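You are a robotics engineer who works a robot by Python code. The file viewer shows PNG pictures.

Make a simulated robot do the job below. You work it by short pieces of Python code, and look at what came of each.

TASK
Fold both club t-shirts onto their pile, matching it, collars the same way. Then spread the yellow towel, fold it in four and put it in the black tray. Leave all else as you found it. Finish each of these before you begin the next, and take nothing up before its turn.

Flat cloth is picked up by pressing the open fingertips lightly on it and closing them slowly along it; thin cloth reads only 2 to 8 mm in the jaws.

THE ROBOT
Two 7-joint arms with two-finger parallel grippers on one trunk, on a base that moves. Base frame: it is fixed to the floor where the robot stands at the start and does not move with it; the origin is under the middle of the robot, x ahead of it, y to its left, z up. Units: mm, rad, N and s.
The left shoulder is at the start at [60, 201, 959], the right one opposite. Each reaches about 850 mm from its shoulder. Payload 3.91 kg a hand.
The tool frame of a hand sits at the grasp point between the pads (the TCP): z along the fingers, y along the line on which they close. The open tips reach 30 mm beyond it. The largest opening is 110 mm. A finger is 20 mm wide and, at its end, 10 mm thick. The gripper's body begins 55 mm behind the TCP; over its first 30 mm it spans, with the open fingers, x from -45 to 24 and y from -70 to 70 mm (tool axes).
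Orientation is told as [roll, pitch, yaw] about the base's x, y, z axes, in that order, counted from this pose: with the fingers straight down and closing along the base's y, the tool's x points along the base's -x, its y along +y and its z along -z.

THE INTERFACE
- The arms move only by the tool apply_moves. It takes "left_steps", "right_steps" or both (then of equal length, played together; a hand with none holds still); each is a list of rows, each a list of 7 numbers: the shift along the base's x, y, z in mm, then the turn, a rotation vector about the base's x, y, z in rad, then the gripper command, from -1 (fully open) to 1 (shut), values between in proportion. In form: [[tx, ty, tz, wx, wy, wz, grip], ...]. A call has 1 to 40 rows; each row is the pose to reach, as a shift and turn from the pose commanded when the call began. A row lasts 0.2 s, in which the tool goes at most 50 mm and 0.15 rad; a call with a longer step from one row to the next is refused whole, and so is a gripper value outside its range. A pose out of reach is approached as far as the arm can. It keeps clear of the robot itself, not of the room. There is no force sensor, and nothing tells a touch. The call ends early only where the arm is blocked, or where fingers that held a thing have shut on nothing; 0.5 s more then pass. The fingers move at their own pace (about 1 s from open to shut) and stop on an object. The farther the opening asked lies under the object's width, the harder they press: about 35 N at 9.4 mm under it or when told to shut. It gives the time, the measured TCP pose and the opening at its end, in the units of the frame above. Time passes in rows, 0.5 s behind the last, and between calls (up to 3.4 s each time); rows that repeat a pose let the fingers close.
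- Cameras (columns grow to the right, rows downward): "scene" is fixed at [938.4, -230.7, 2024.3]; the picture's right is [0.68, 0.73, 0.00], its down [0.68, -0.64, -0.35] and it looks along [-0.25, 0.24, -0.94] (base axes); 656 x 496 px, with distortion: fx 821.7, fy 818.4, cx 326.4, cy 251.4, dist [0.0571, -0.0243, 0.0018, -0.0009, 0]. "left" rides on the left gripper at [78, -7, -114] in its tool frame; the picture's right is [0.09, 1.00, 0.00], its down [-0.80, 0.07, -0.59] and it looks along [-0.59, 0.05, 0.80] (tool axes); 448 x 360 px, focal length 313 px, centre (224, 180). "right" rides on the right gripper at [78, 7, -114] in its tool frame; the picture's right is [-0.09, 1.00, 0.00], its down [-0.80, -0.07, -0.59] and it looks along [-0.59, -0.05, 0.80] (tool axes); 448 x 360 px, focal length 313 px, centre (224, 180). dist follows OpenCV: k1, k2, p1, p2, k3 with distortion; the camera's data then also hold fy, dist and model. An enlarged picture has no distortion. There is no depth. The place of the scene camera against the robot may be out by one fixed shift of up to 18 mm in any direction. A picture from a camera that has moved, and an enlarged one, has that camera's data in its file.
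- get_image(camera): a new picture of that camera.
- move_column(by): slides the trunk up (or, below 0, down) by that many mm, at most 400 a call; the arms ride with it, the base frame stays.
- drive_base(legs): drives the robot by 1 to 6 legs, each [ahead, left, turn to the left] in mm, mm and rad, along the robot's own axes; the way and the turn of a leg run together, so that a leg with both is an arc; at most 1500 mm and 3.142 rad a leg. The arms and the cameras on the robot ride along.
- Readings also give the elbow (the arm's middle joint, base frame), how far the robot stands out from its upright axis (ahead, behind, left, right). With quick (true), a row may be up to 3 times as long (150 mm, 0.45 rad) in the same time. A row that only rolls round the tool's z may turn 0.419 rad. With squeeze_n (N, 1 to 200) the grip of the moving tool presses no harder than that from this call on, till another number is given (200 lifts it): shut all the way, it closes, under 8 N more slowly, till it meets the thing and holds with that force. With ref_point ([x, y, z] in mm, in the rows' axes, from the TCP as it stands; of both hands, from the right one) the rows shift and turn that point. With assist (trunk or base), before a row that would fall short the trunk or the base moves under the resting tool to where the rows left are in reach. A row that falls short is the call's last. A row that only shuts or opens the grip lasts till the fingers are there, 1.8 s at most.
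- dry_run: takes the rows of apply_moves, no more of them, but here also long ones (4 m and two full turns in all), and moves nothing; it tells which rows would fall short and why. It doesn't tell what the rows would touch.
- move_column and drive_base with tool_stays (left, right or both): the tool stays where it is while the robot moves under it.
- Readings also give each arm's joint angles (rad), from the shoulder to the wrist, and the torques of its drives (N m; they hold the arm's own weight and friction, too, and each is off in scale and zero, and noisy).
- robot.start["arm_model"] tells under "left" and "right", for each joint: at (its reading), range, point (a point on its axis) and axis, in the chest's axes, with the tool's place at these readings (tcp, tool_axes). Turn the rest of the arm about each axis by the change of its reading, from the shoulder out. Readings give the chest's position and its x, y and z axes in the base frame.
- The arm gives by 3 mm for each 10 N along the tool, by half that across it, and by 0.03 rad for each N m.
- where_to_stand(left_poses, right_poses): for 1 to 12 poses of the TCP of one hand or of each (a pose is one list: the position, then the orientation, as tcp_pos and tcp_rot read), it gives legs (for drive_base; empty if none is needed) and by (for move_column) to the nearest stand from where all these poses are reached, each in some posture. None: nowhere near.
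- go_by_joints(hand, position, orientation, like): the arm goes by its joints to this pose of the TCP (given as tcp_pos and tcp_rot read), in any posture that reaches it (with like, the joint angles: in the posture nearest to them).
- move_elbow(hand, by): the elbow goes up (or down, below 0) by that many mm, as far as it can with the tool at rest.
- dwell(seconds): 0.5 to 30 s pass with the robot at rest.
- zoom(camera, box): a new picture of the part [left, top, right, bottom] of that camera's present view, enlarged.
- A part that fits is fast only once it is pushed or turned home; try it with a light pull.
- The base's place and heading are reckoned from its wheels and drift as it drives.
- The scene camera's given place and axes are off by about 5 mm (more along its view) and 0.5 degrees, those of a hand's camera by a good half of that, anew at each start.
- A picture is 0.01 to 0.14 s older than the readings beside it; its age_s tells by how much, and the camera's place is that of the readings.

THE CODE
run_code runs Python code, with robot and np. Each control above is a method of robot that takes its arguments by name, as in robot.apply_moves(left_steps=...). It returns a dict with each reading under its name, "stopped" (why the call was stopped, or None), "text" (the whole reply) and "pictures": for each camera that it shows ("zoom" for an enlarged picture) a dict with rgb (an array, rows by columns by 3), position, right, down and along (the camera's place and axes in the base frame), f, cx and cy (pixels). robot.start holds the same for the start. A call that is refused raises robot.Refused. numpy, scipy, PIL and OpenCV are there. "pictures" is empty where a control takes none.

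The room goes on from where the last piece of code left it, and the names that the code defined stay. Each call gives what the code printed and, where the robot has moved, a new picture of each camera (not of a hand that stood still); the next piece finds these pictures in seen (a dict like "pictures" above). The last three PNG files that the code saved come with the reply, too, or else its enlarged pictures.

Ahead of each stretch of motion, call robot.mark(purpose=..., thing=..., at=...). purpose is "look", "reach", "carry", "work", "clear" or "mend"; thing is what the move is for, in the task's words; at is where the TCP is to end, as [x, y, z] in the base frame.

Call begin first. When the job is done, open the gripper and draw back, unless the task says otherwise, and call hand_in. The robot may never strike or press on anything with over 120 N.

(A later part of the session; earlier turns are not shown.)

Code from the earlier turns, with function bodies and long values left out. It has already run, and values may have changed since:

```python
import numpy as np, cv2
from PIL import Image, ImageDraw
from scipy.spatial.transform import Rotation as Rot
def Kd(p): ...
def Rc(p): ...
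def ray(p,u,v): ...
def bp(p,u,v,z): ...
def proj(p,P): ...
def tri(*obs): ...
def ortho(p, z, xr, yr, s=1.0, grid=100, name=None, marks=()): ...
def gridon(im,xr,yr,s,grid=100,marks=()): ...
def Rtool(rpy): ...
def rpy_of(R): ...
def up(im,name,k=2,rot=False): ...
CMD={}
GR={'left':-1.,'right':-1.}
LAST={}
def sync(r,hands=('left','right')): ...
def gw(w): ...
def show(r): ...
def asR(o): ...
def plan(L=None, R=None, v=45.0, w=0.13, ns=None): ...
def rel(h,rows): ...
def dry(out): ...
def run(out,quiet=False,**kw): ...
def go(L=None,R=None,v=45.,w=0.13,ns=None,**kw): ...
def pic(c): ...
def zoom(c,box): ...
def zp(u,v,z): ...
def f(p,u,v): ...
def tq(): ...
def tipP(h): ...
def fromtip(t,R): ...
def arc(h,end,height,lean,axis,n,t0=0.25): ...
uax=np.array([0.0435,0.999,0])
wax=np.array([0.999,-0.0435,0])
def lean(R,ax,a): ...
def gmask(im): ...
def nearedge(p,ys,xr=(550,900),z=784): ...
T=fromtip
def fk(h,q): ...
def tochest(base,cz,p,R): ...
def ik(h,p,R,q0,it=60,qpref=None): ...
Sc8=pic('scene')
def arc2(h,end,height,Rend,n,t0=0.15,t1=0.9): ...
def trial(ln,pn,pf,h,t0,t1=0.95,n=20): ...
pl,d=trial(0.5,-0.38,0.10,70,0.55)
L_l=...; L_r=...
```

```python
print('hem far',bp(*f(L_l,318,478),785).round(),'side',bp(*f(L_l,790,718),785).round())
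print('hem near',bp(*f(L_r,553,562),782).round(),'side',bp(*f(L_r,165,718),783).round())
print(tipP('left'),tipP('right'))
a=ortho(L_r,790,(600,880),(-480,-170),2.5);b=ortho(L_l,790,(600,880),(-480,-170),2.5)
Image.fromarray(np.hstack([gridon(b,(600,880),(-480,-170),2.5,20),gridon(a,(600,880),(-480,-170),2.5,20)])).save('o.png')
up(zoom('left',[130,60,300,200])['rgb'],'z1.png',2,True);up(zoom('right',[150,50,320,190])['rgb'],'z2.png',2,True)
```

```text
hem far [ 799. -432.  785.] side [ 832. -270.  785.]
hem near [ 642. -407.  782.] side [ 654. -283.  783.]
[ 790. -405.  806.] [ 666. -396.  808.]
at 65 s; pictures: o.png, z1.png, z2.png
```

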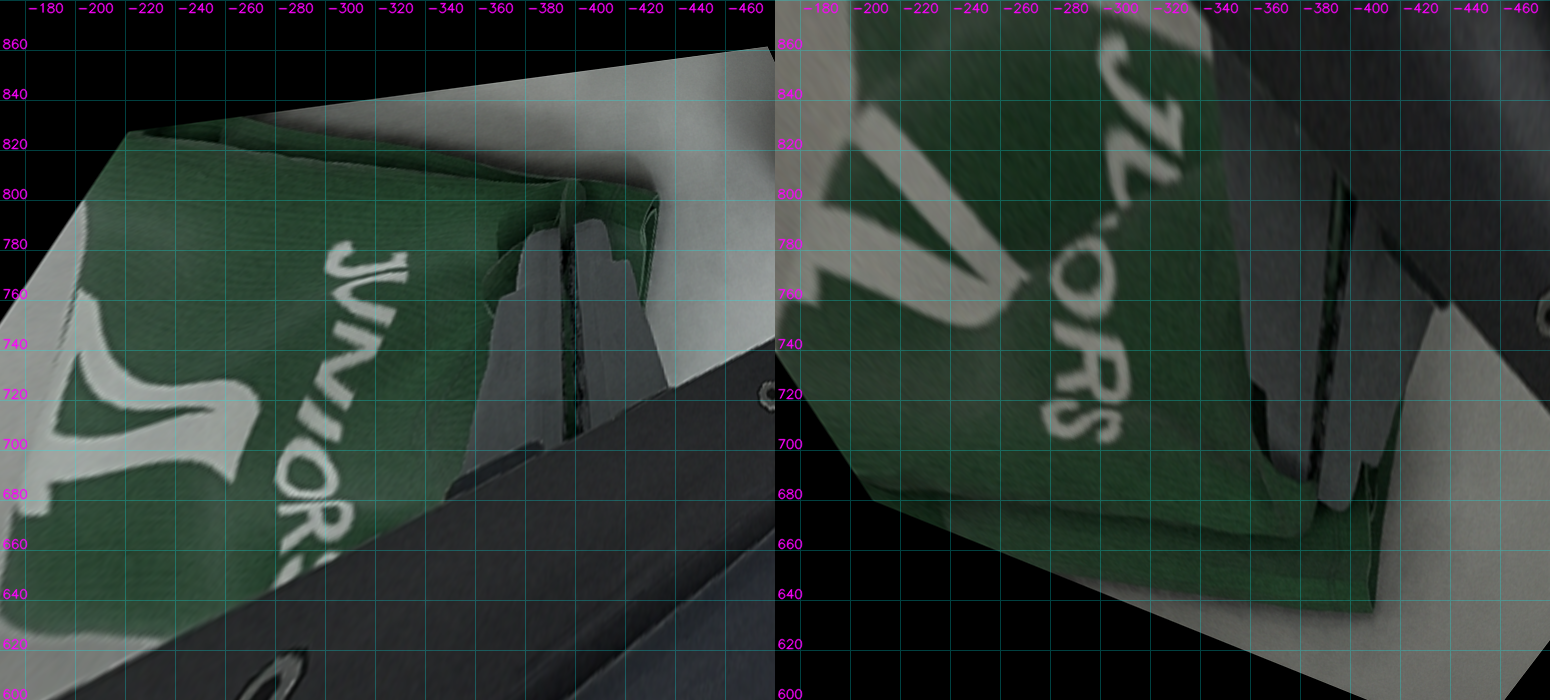

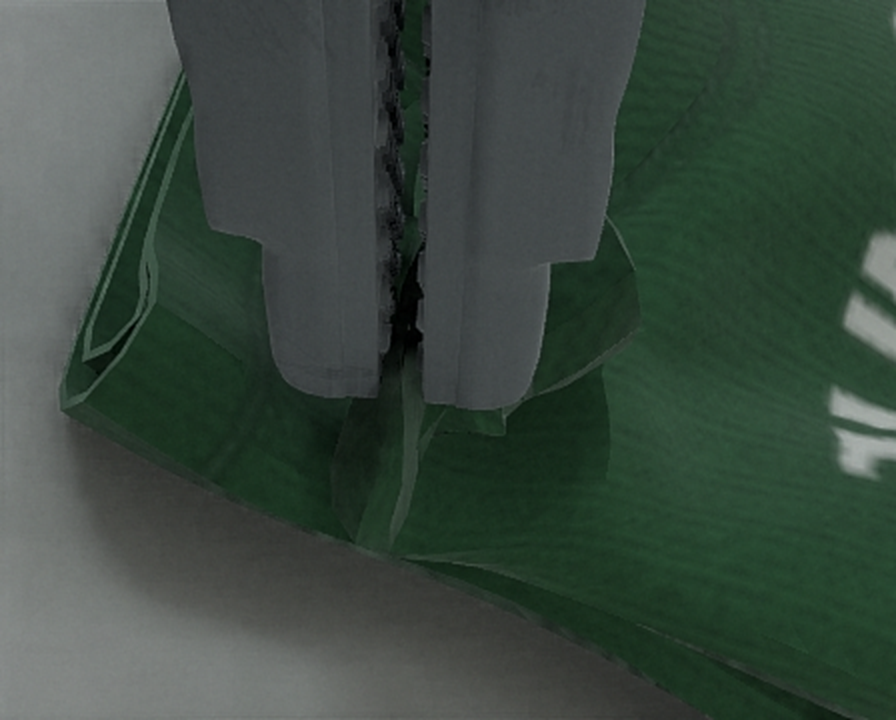

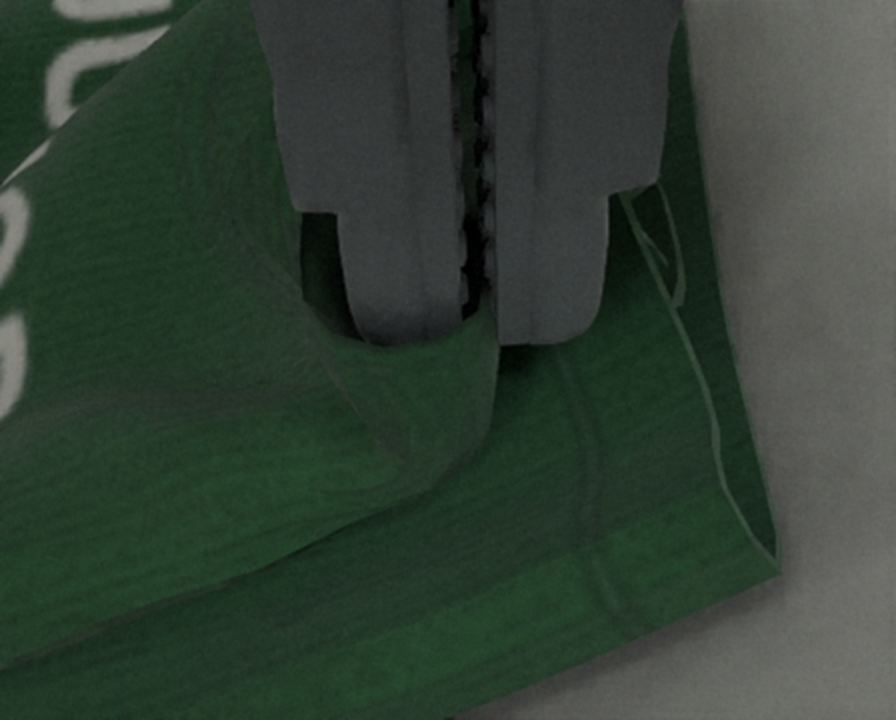

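```python
RN3=lean(lean(Rtool((0,0,-0.05)),uax,-0.38),wax,0.42); RF3=lean(lean(Rtool((0,0,-np.pi-0.05)),uax,0.08),wax,0.42)
pl=plan(L=[(T((789,-419,803),RF3),RF3,None),(T((788,-426,806),RF3),RF3,gw(22))],R=[(T((656,-400,806),RN3),RN3,None),(T((655,-407,809),RN3),RN3,gw(22))],ns=[3,3])
d=dry(pl)
if 'every row' in d['text']:
    r=run(pl)
    up(pic('left')['rgb'],'l.png',2,True);up(pic('right')['rgb'],'r.png',2,True)
```

```text
DRY 6 rows: every row is in reach
t 66.5 stopped: None
left [790.5, -438.0, 833.8] [-0.421, -0.082, 3.122] w 21.8 q [-0.819, 1.873, -1.115, 0.37, -2.52, -1.604, 0.611] elb [556.0, -348.0, 1105.0]
right [644.2, -418.3, 835.2] [0.449, -0.34, -0.213] w 22.6 q [0.691, 1.052, 0.581, 2.328, -2.611, 0.565, 2.196] elb [545.0, -728.0, 1212.0]
base [278.4, -283.0, -0.042] chest [280.0, -283.6, 1118.5]
at 67 s; pictures: scene, right, left, l.png, r.png
```

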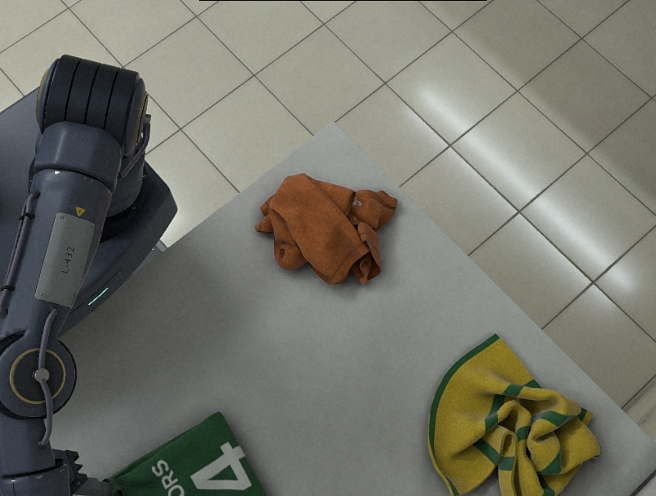

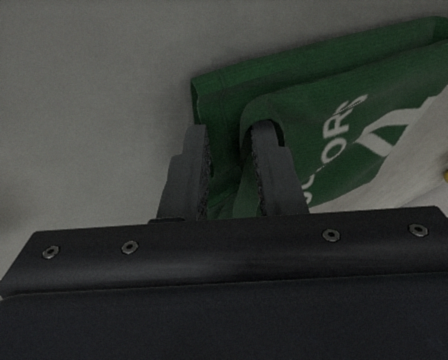

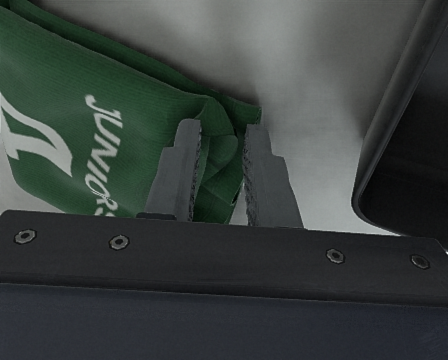

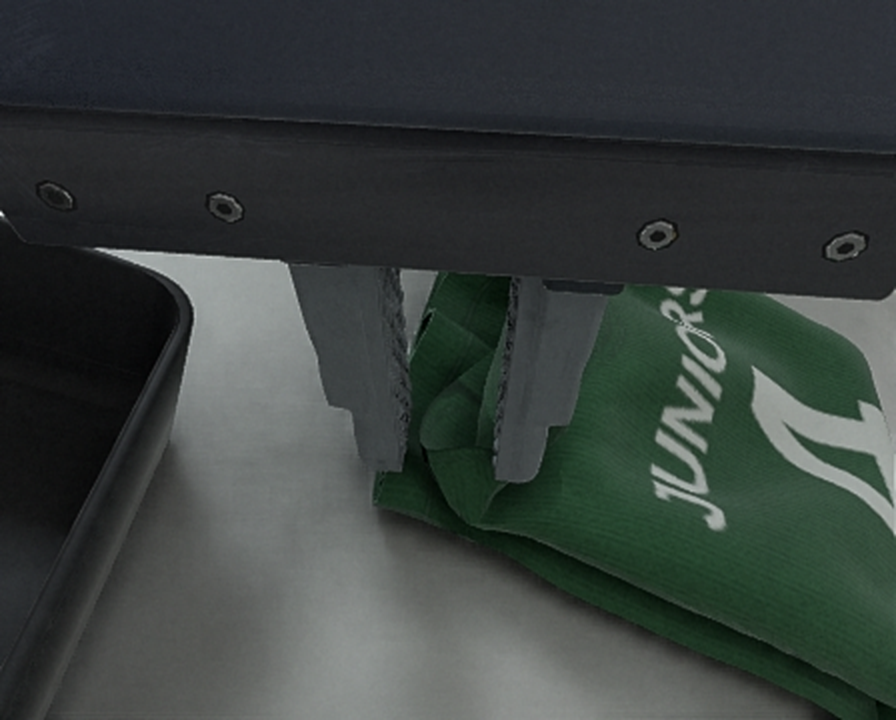

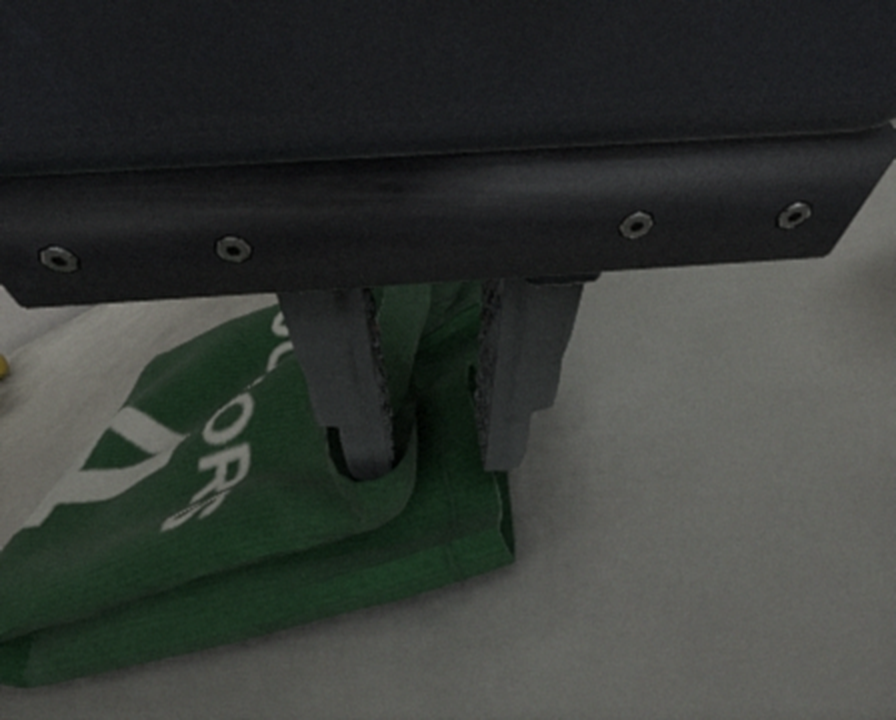

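```python
robot.mark(purpose='clear',thing='green club t-shirt',at=[640,-415,920])
RN4=lean(Rtool((0,0,-0.16)),uax,-0.33); RF4=lean(Rtool((0,0,-np.pi-0.16)),uax,0.1)
pl=plan(L=[(T((788,-432,835),RF3),RF3,None),(T((790,-420,880),RF4),RF4,gw(50))],R=[(T((652,-413,838),RN3),RN3,None),(T((645,-405,880),RN4),RN4,gw(50))],ns=[3,4])
d=dry(pl)
if 'every row' in d['text']:
    r=run(pl)
    M_l=pic('left');M_r=pic('right')
    up(M_l['rgb'],'l.png',2,True);up(M_r['rgb'],'r.png',2,True)
    a=ortho(M_r,795,(600,880),(-500,-190),2.5);b=ortho(M_l,795,(600,880),(-500,-190),2.5)
    Image.fromarray(np.hstack([gridon(b,(600,880),(-500,-190),2.5,20),gridon(a,(600,880),(-500,-190),2.5,20)])).save('o.png')
```

```text
DRY 7 rows: every row is in reach
t 68.4 stopped: None
left [793.3, -419.4, 910.3] [0.016, -0.1, 2.979] w 49.9 q [-0.941, 1.503, -0.972, 0.981, -2.344, -1.278, 0.105] elb [534.0, -340.0, 1234.0]
right [636.6, -405.5, 908.7] [0.044, -0.325, -0.169] w 49.7 q [0.122, 0.759, 0.518, 2.342, -1.784, 0.764, 2.028] elb [555.0, -606.0, 1339.0]
base [278.3, -283.0, -0.042] chest [280.0, -282.9, 1118.5]
at 68 s; pictures: scene, right, left, l.png, r.png, o.png
```

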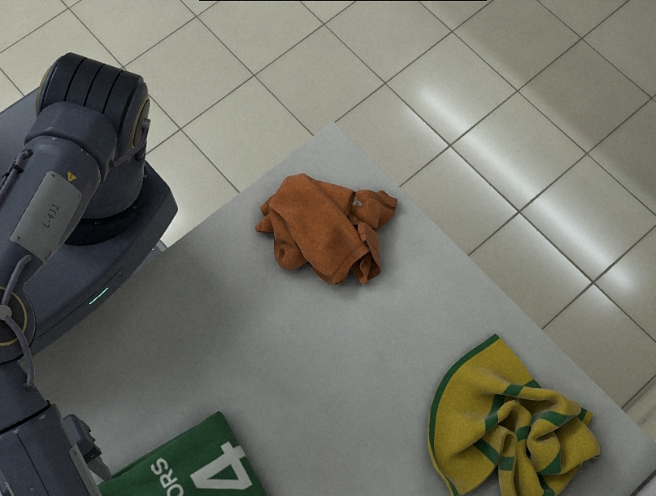

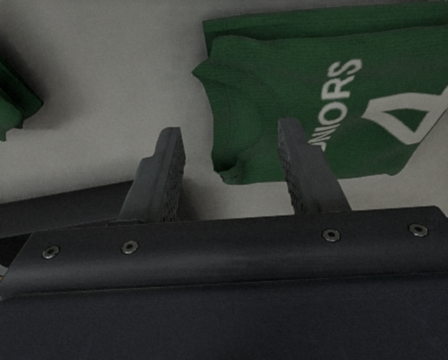

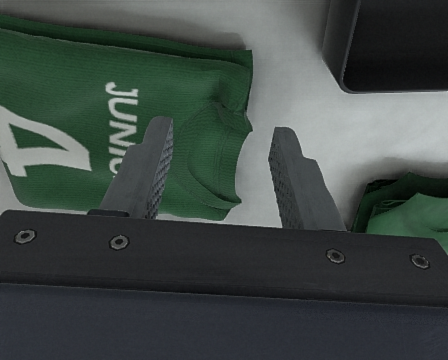

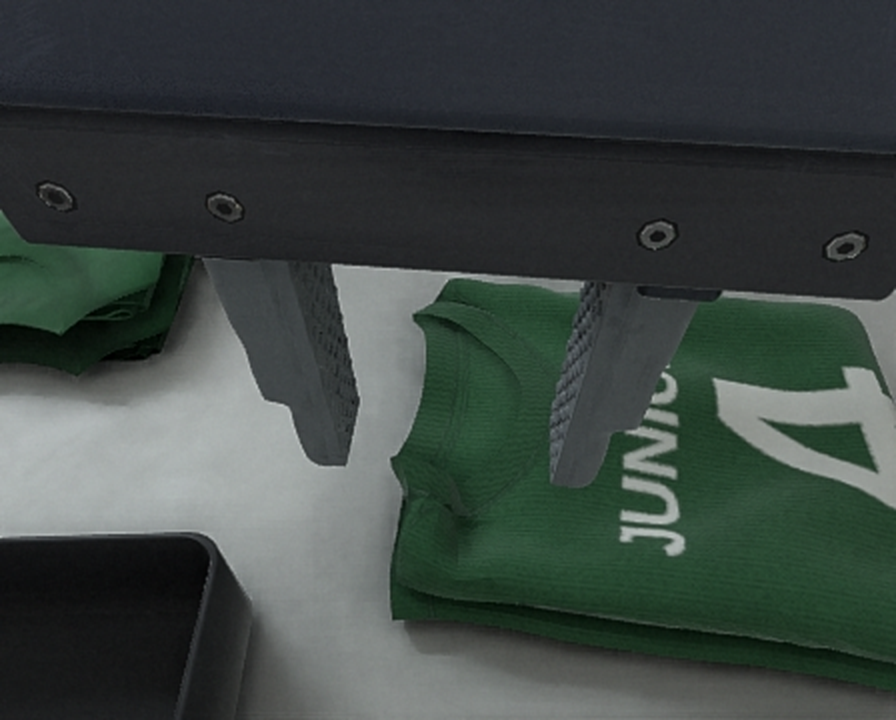

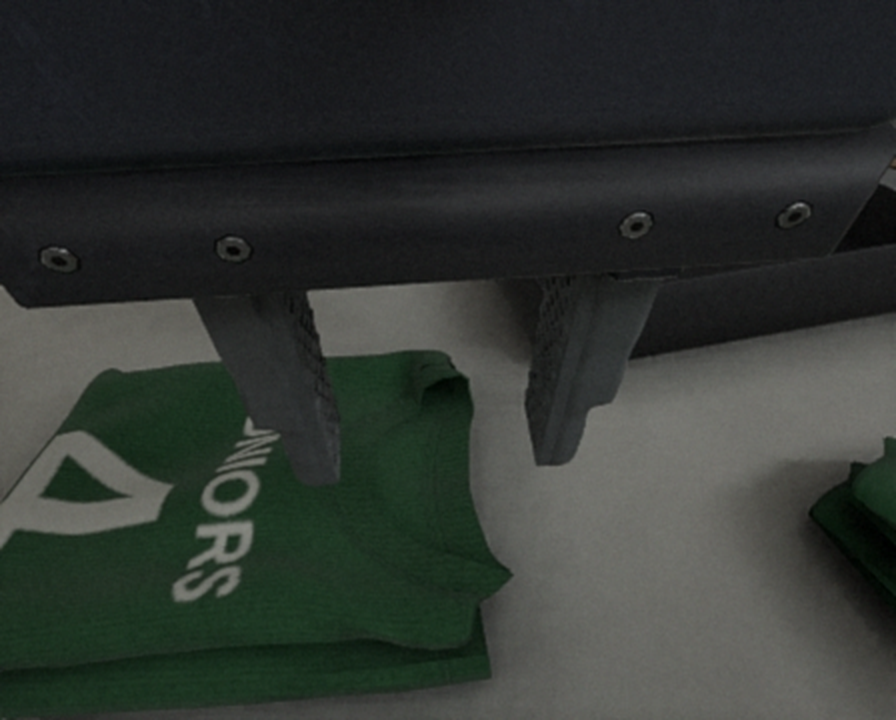

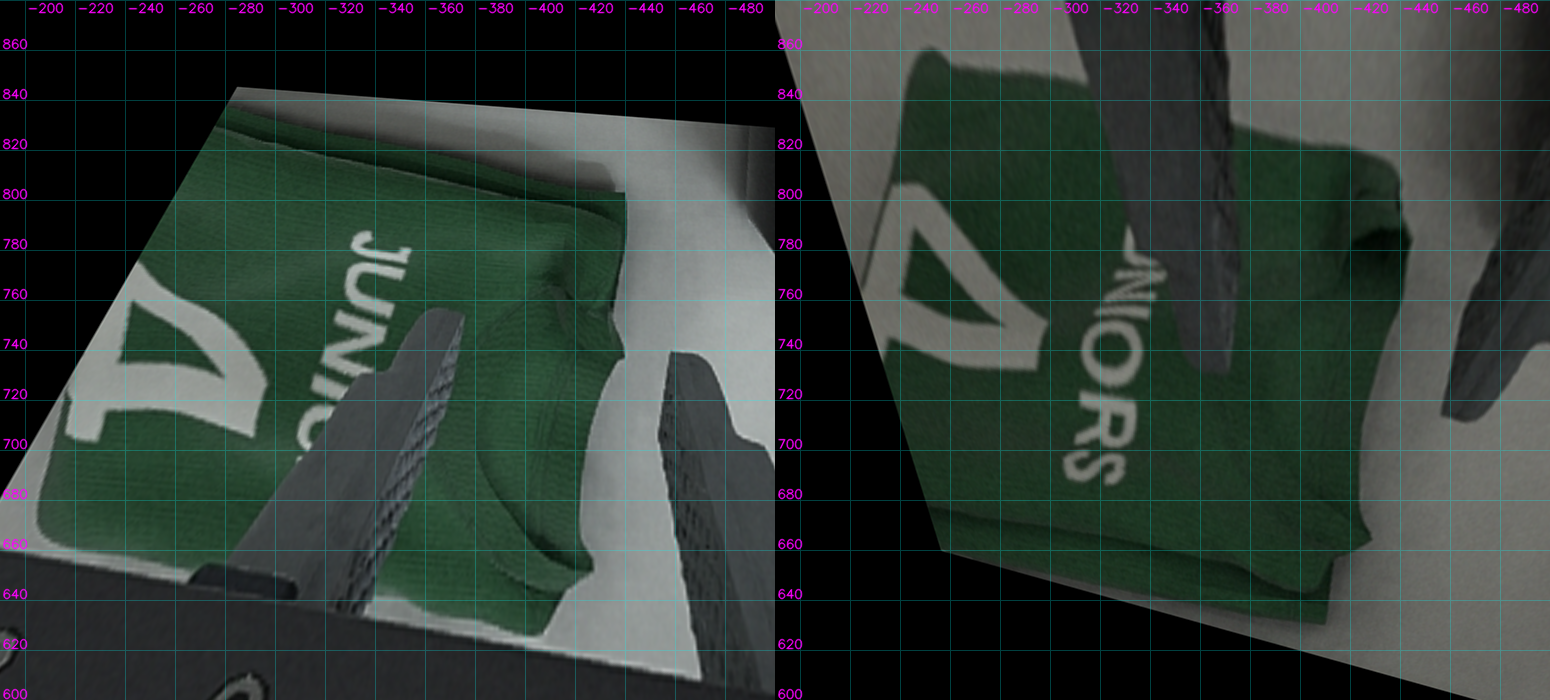

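```python
eu=np.array([-0.165,-0.986,0]);ew=np.array([0.986,-0.165,0])
RN5=lean(Rtool((0,0,-0.166)),-eu,-0.28); RF5=lean(Rtool((0,0,-np.pi-0.166)),-eu,0.12)
robot.mark(purpose='reach',thing='folded green club t-shirt',at=[660,-374,818])
pl=plan(L=[(T((788,-398,815),RF5),RF5,None),(T((788,-398,787),RF5),RF5,None)],R=[(T((667,-374,817),RN5),RN5,None),(T((667,-374,789),RN5),RN5,None)],ns=[3,4])
d=dry(pl)
if 'every row' in d['text']:
    r=run(pl); tq()
    print({h:(np.array(LAST[h+'_tcp_pos'])-CMD[h][0]).round(1) for h in CMD})
    up(pic('left')['rgb'],'l.png',2,True);up(pic('right')['rgb'],'r.png',2,True)
```

```text
DRY 7 rows: every row is in reach
t 70.1 stopped: None
left [792.2, -398.4, 819.5] [0.0, -0.119, 2.979] w 49.9 q [-0.867, 1.642, -0.929, 0.979, -2.302, -1.148, 0.056] elb [553.0, -342.0, 1185.0]
right [660.0, -372.9, 820.2] [0.003, -0.283, -0.166] w 49.7 q [0.054, 1.112, 0.41, 2.131, -1.951, 0.829, 2.138] elb [628.0, -565.0, 1254.0]
base [278.4, -283.0, -0.042] chest [279.6, -282.7, 1118.8]
tq [-4.34, -16.38, -2.18, -3.57, 0.02, -0.02, 0.04] [-4.24, -9.86, 2.0, 0.63, 0.15, -0.03, -0.04]
{'left': array([0.7, 0.2, 2.7]), 'right': array([ 1.2, -0.3,  2.4])}
at 70 s; pictures: scene, right, left, l.png, r.png
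```

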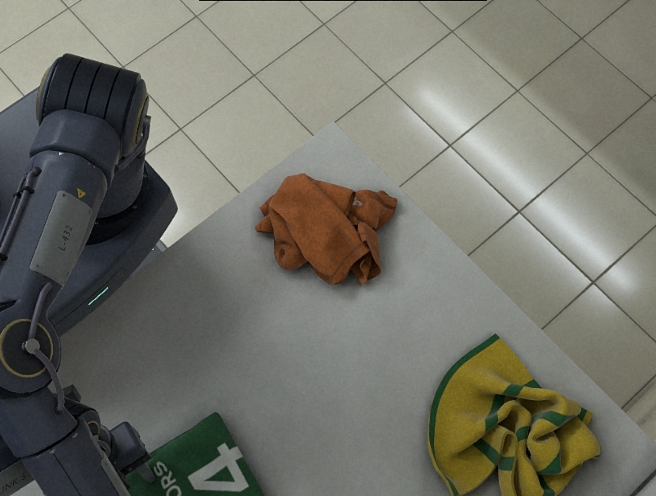

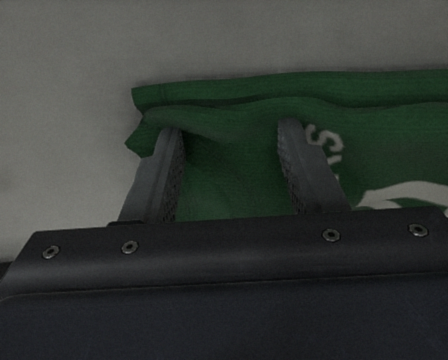

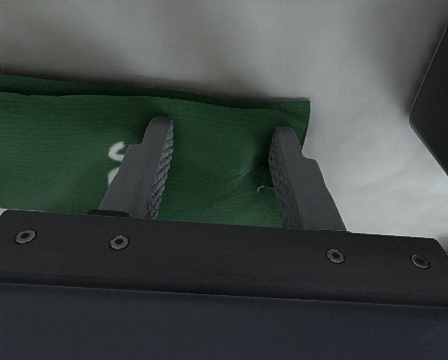

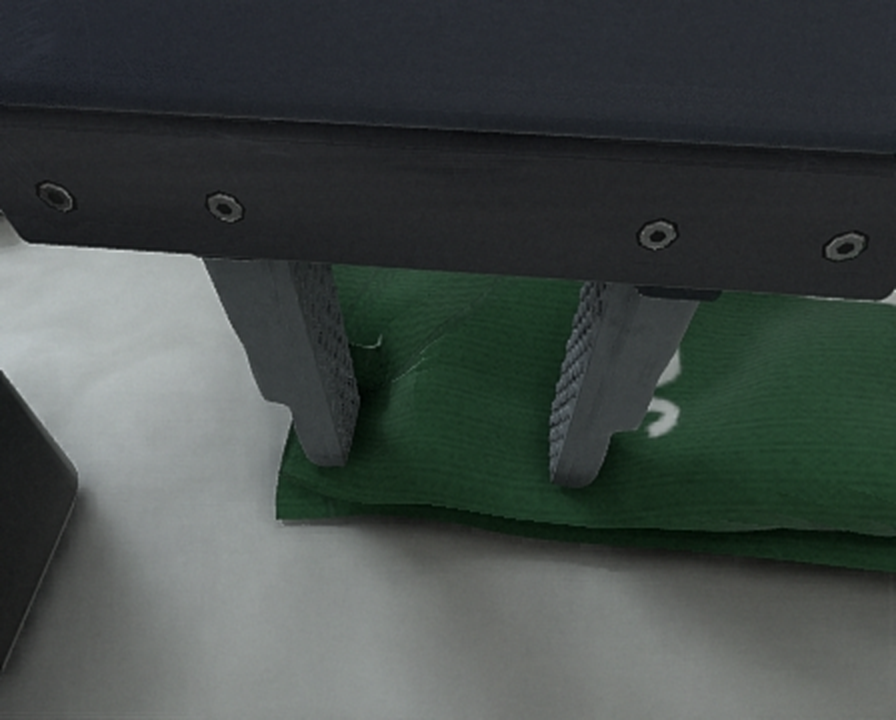

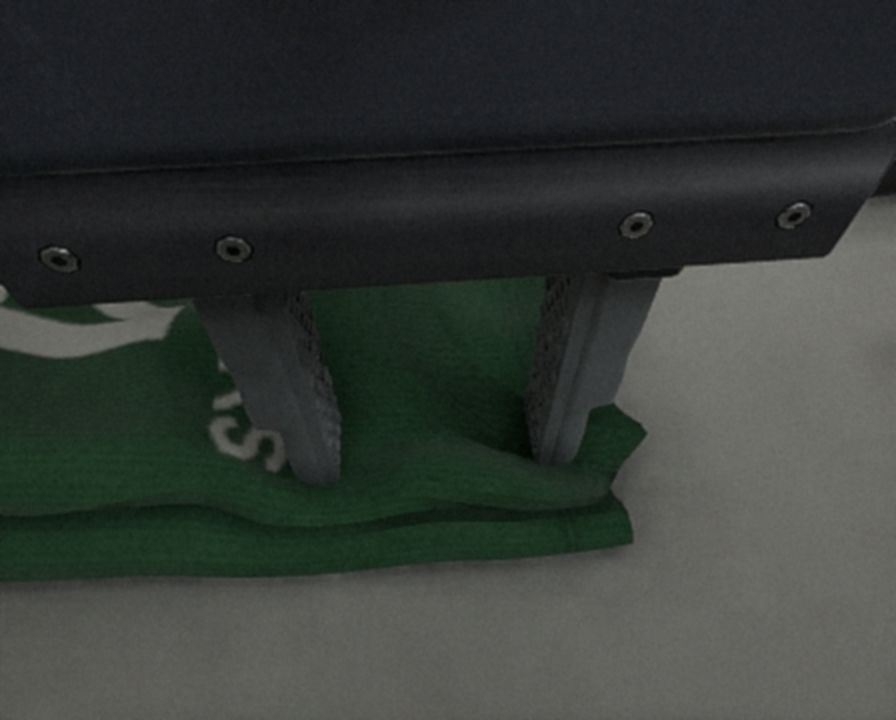

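```python
r=go(L=[(None,None,1),(None,None,1)],R=[(None,None,1),(None,None,1)],ns=[8,2]); tq()
print({h:(np.array(LAST[h+'_tcp_pos'])-CMD[h][0]).round(1) for h in CMD})
up(pic('left')['rgb'],'l.png',2,True);up(pic('right')['rgb'],'r.png',2,True)
```

```text
t 80.1 stopped: None
left [792.2, -398.2, 820.2] [-0.002, -0.12, 2.976] w 8.6 q [-0.867, 1.642, -0.93, 0.976, -2.306, -1.152, 0.056] elb [553.0, -342.0, 1184.0]
right [659.7, -372.5, 819.9] [0.003, -0.284, -0.171] w 8.3 q [0.052, 1.114, 0.41, 2.131, -1.95, 0.833, 2.145] elb [629.0, -565.0, 1254.0]
base [278.4, -283.0, -0.042] chest [279.3, -282.7, 1118.6]
tq [-4.7, -15.53, -2.11, -3.2, 0.06, 0.27, -0.01] [-4.57, -9.83, 1.9, 0.35, 0.2, -0.16, -0.03]
{'left': array([0.7, 0.4, 3.4]), 'right': array([0.9, 0.1, 2.1])}
at 80 s; pictures: scene, right, left, l.png, r.png
```

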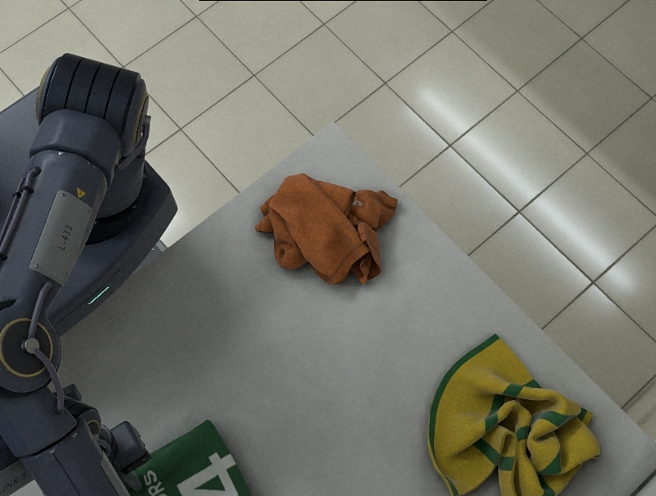

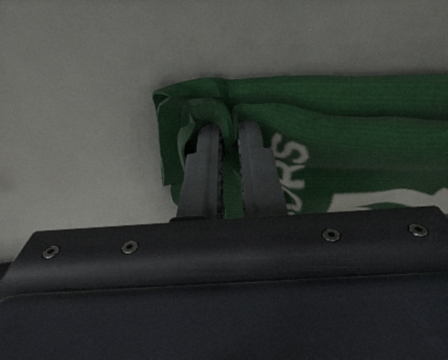

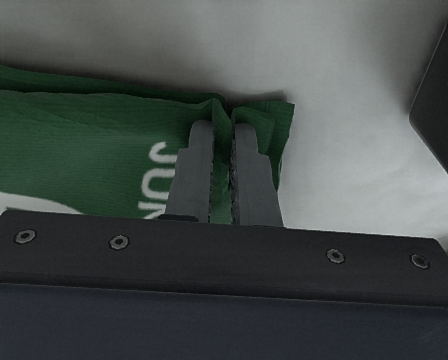

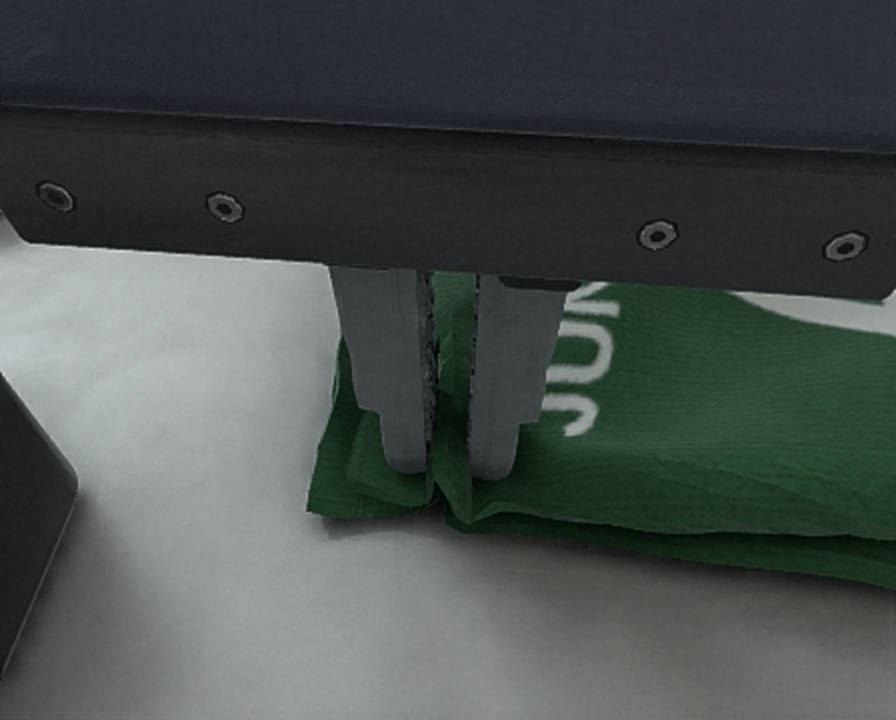

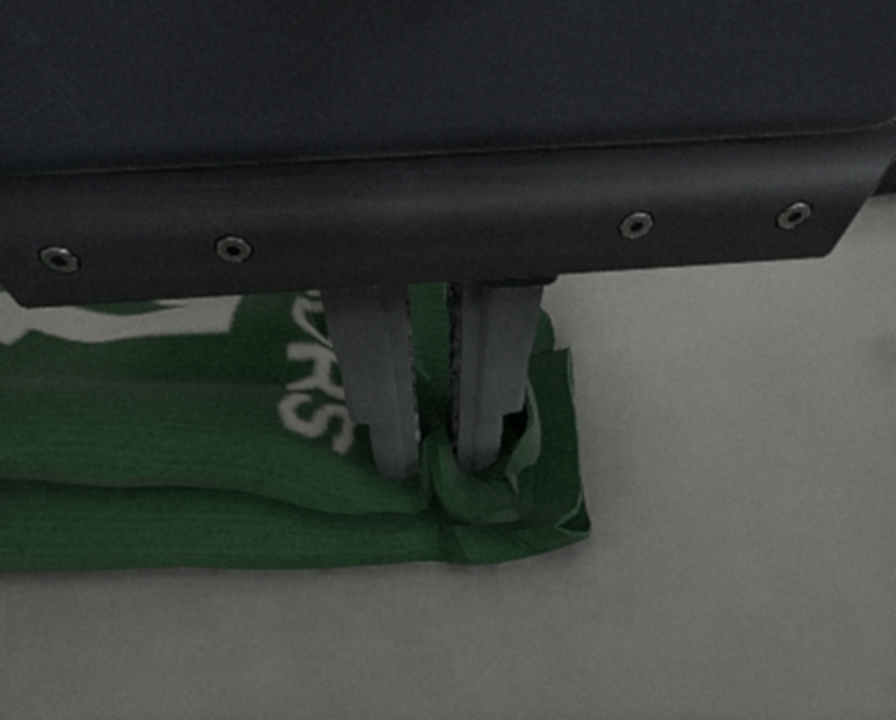

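```python
robot.mark(purpose='carry',thing='folded green club t-shirt',at=[662,-365,855])
r=go(L=[(T((789,-390,825),RF5),RF5,None)],R=[(T((668,-366,827),RN5),RN5,None)],ns=[4])
up(pic('left')['rgb'],'l.png',2,True);up(pic('right')['rgb'],'r.png',2,True)
```

```text
t 81.8 stopped: None
left [793.0, -390.4, 855.3] [-0.002, -0.122, 2.976] w 8.1 q [-0.881, 1.548, -0.904, 1.033, -2.374, -1.171, 0.052] elb [551.0, -334.0, 1215.0]
right [660.4, -364.6, 856.0] [0.003, -0.281, -0.171] w 3.9 q [0.019, 1.012, 0.464, 2.152, -1.796, 0.836, 2.061] elb [612.0, -564.0, 1285.0]
base [278.4, -283.0, -0.042] chest [280.3, -282.8, 1118.2]
at 82 s; pictures: scene, right, left, l.png, r.png
```

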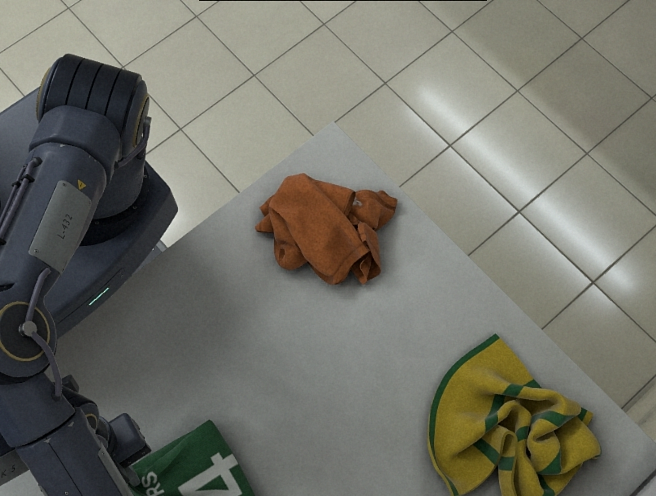

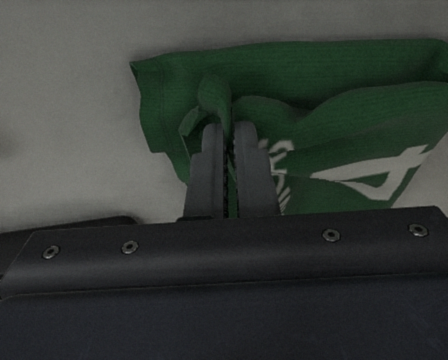

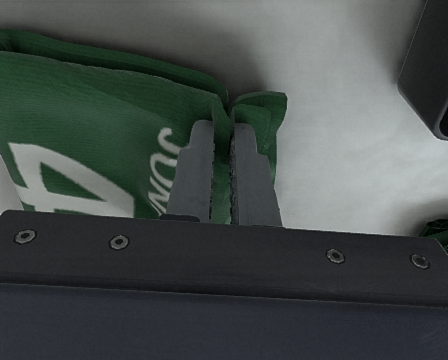

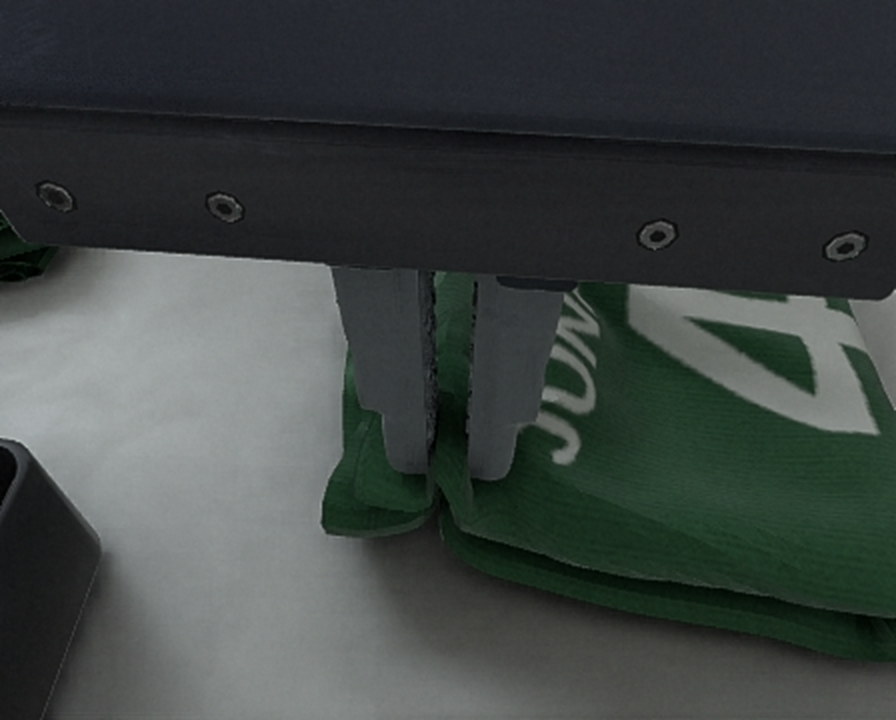

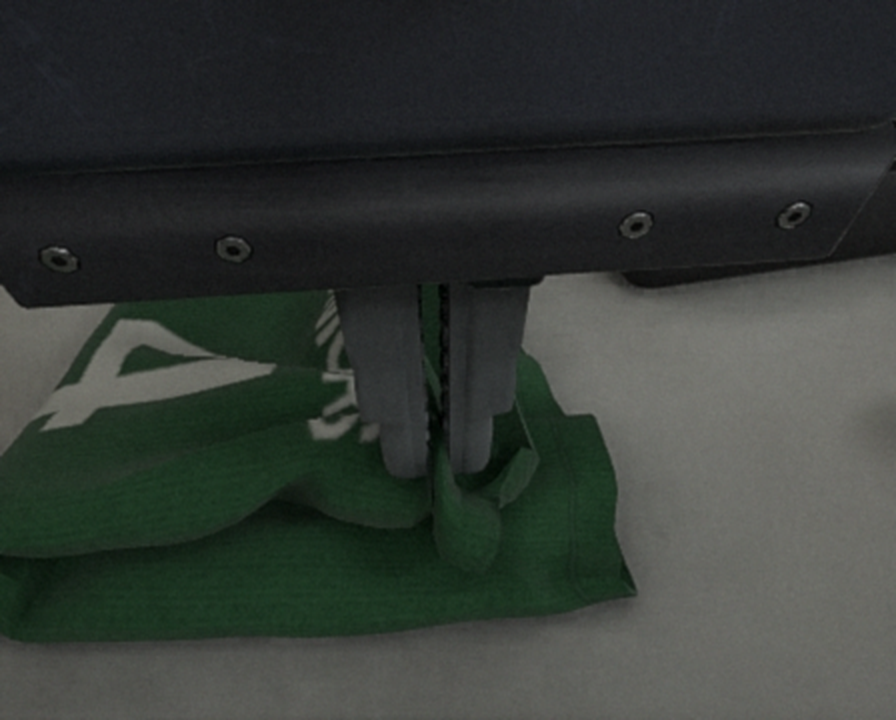

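```python
N_r=pic('right');N_l=pic('left')
print([bp(*f(N_r,u,v),784).round().tolist() for u,v in [(636,595),(597,416),(300,635),(20,640)]], tipP('right'),tipP('left'))
up(zoom('right',[100,30,300,190])['rgb'],'z1.png',2,True)
up(zoom('left',[150,50,320,190])['rgb'],'z2.png',2,True)
ortho(N_r,786,(600,880),(-480,-190),2.5,grid=20,name='o.png');
```

```text
[[641.0, -412.0, 784.0], [712.0, -433.0, 784.0], [655.0, -319.0, 784.0], [674.0, -245.0, 784.0]] [ 668. -366.  827.] [ 789. -390.  825.]
at 82 s; pictures: z1.png, z2.png, o.png
```

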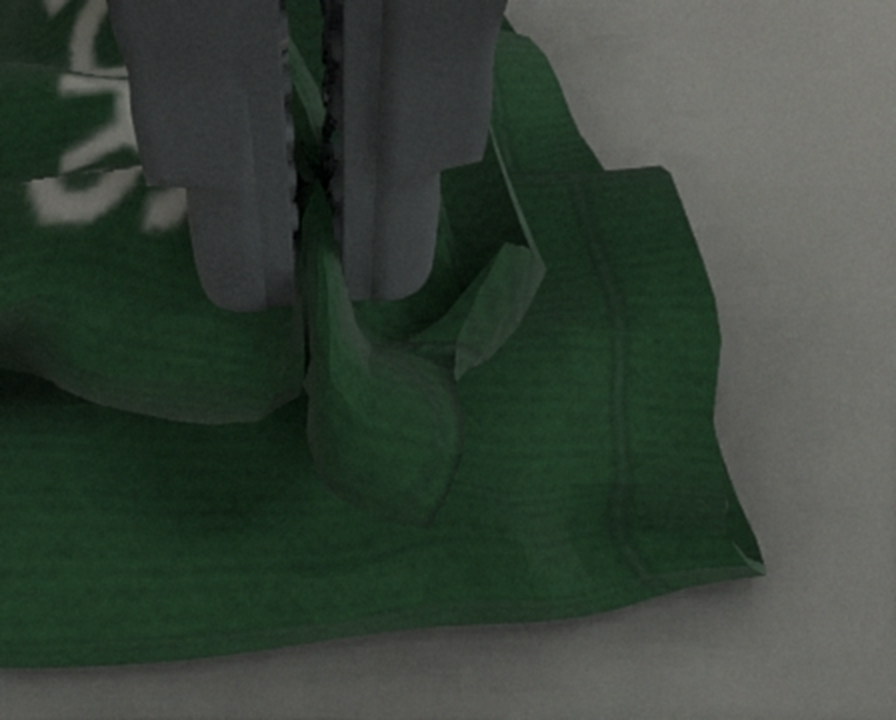

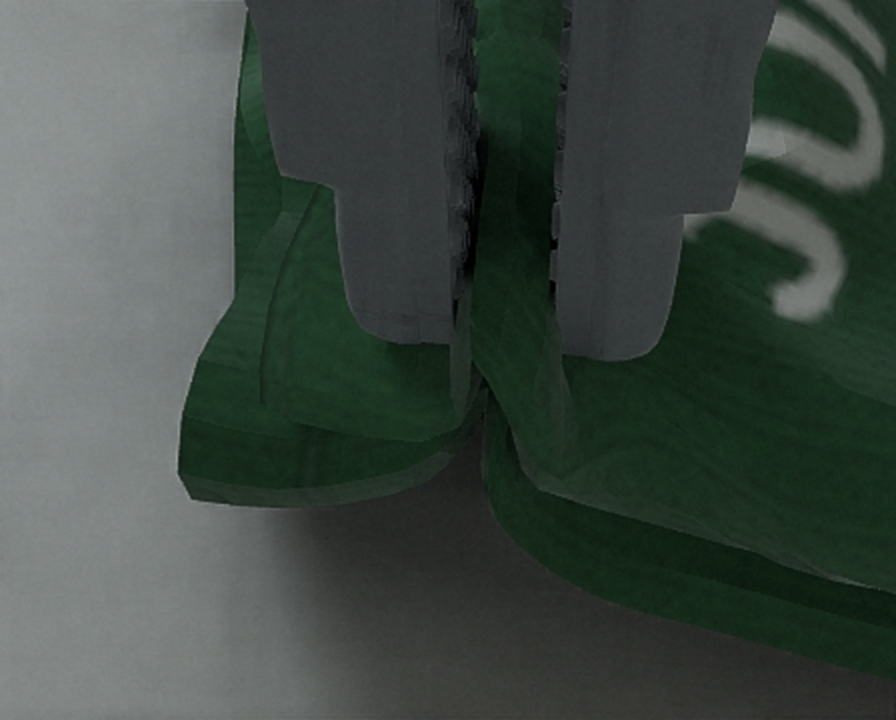

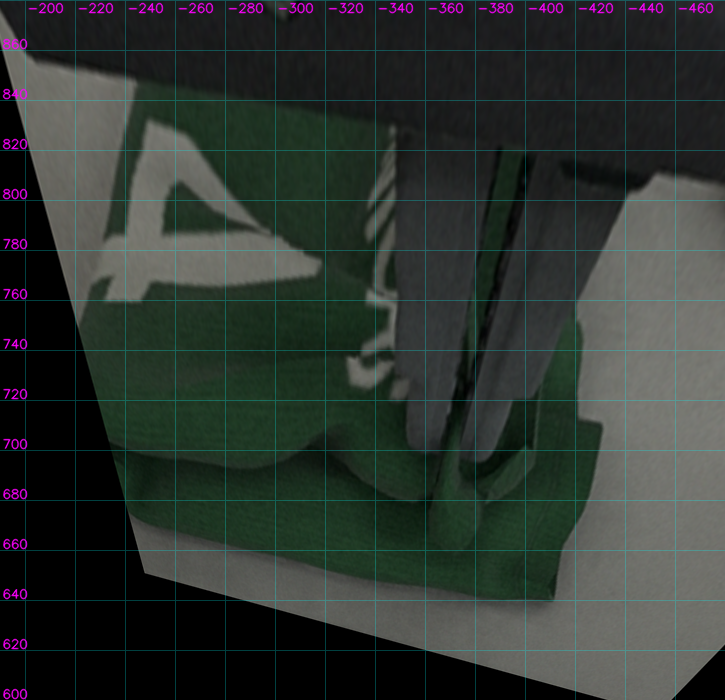

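```python
robot.mark(purpose='mend',thing='folded green club t-shirt',at=[660,-368,820])
RN6=lean(lean(Rtool((0,0,-0.166)),-eu,-0.2),ew,0.05)
pl=plan(R=[(T((664,-361,800),RN6),RN6,None),(T((662,-378,801),RN6),RN6,gw(50)),(T((664,-369,818),RN6),RN6,gw(62))],ns=[3,4,2])
d=dry(pl)
if 'every row' in d['text']:
    r=run(pl); p=pic('right'); up(p['rgb'],'r.png',2,True)
    ortho(p,795,(600,880),(-480,-190),2.5,grid=20,name='o.png');
```

```text
DRY 9 rows: every row is in reach
t 84.1 stopped: None
left [793.1, -390.5, 855.1] [-0.002, -0.12, 2.976] w 7.8 q [-0.88, 1.548, -0.904, 1.033, -2.374, -1.171, 0.052] elb [551.0, -334.0, 1215.0]
right [658.5, -369.8, 847.3] [0.056, -0.195, -0.176] w 62.4 q [0.087, 1.007, 0.463, 2.133, -1.73, 0.737, 1.943] elb [609.0, -583.0, 1280.0]
base [278.4, -283.0, -0.042] chest [280.2, -282.8, 1118.2]
at 84 s; pictures: scene, right, r.png, o.png
```

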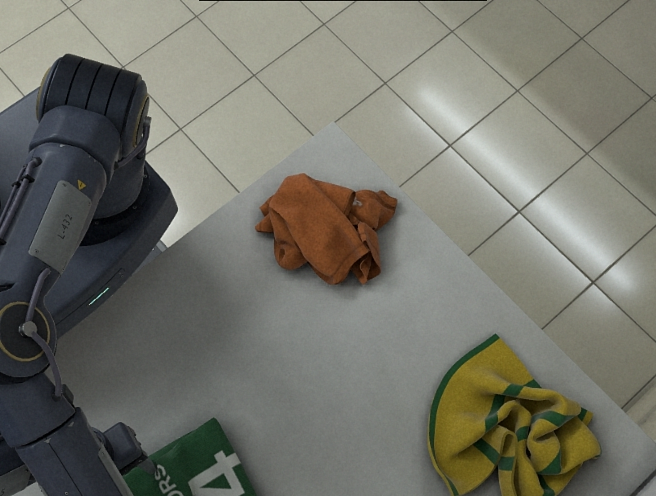

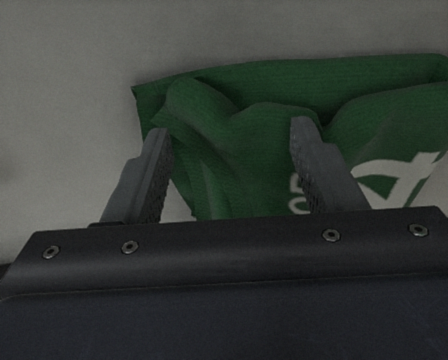

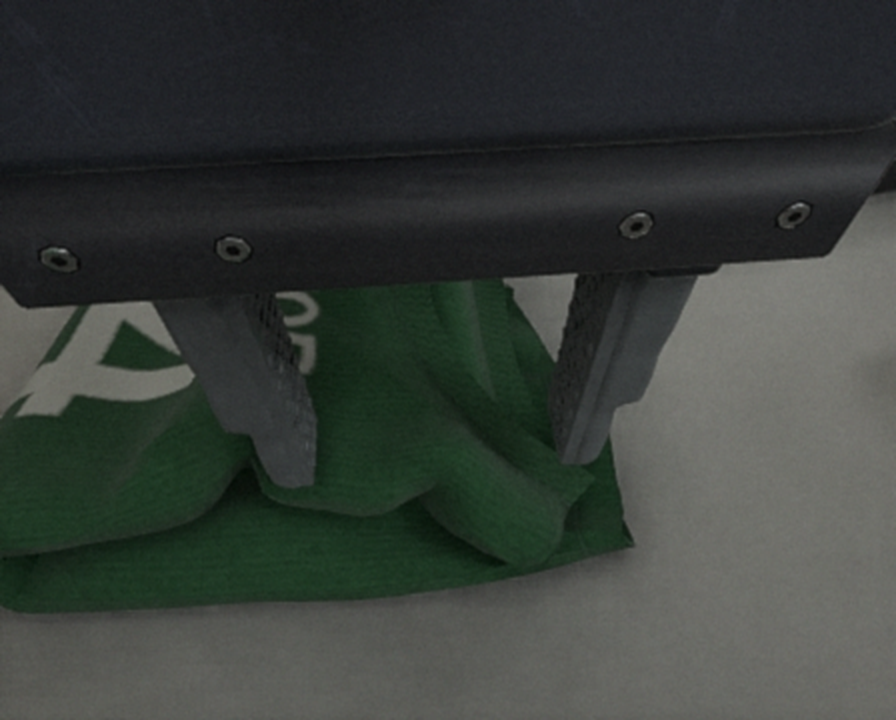

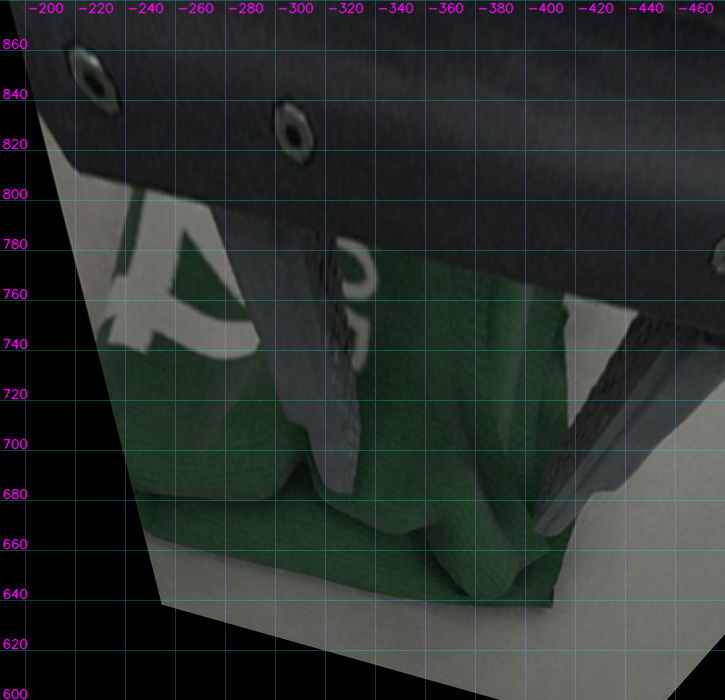

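```python
pl=plan(R=[(T((667,-367,786),RN6),RN6,None),(None,None,None),(T((668,-361,786),RN6),RN6,1),(None,None,1)],ns=[4,1,9,1])
d=dry(pl)
if 'every row' in d['text']:
    r=run(pl); p=pic('right'); up(p['rgb'],'r.png',2,True)
    print({h:(np.array(LAST[h+'_tcp_pos'])-CMD[h][0]).round(1) for h in CMD})
```

```text
DRY 15 rows: every row is in reach
t 88.4 stopped: None
left [792.9, -390.6, 855.1] [-0.002, -0.12, 2.976] w 7.8 q [-0.88, 1.548, -0.904, 1.031, -2.374, -1.171, 0.052] elb [551.0, -334.0, 1215.0]
right [663.5, -362.1, 817.8] [0.052, -0.204, -0.178] w 11.2 q [0.073, 1.108, 0.424, 2.08, -1.833, 0.744, 2.019] elb [627.0, -571.0, 1253.0]
base [278.4, -283.0, -0.042] chest [279.9, -282.8, 1118.3]
{'left': array([ 0.4, -0. ,  0.3]), 'right': array([ 1.6, -0.6,  2.4])}
at 88 s; pictures: scene, right, r.png
```

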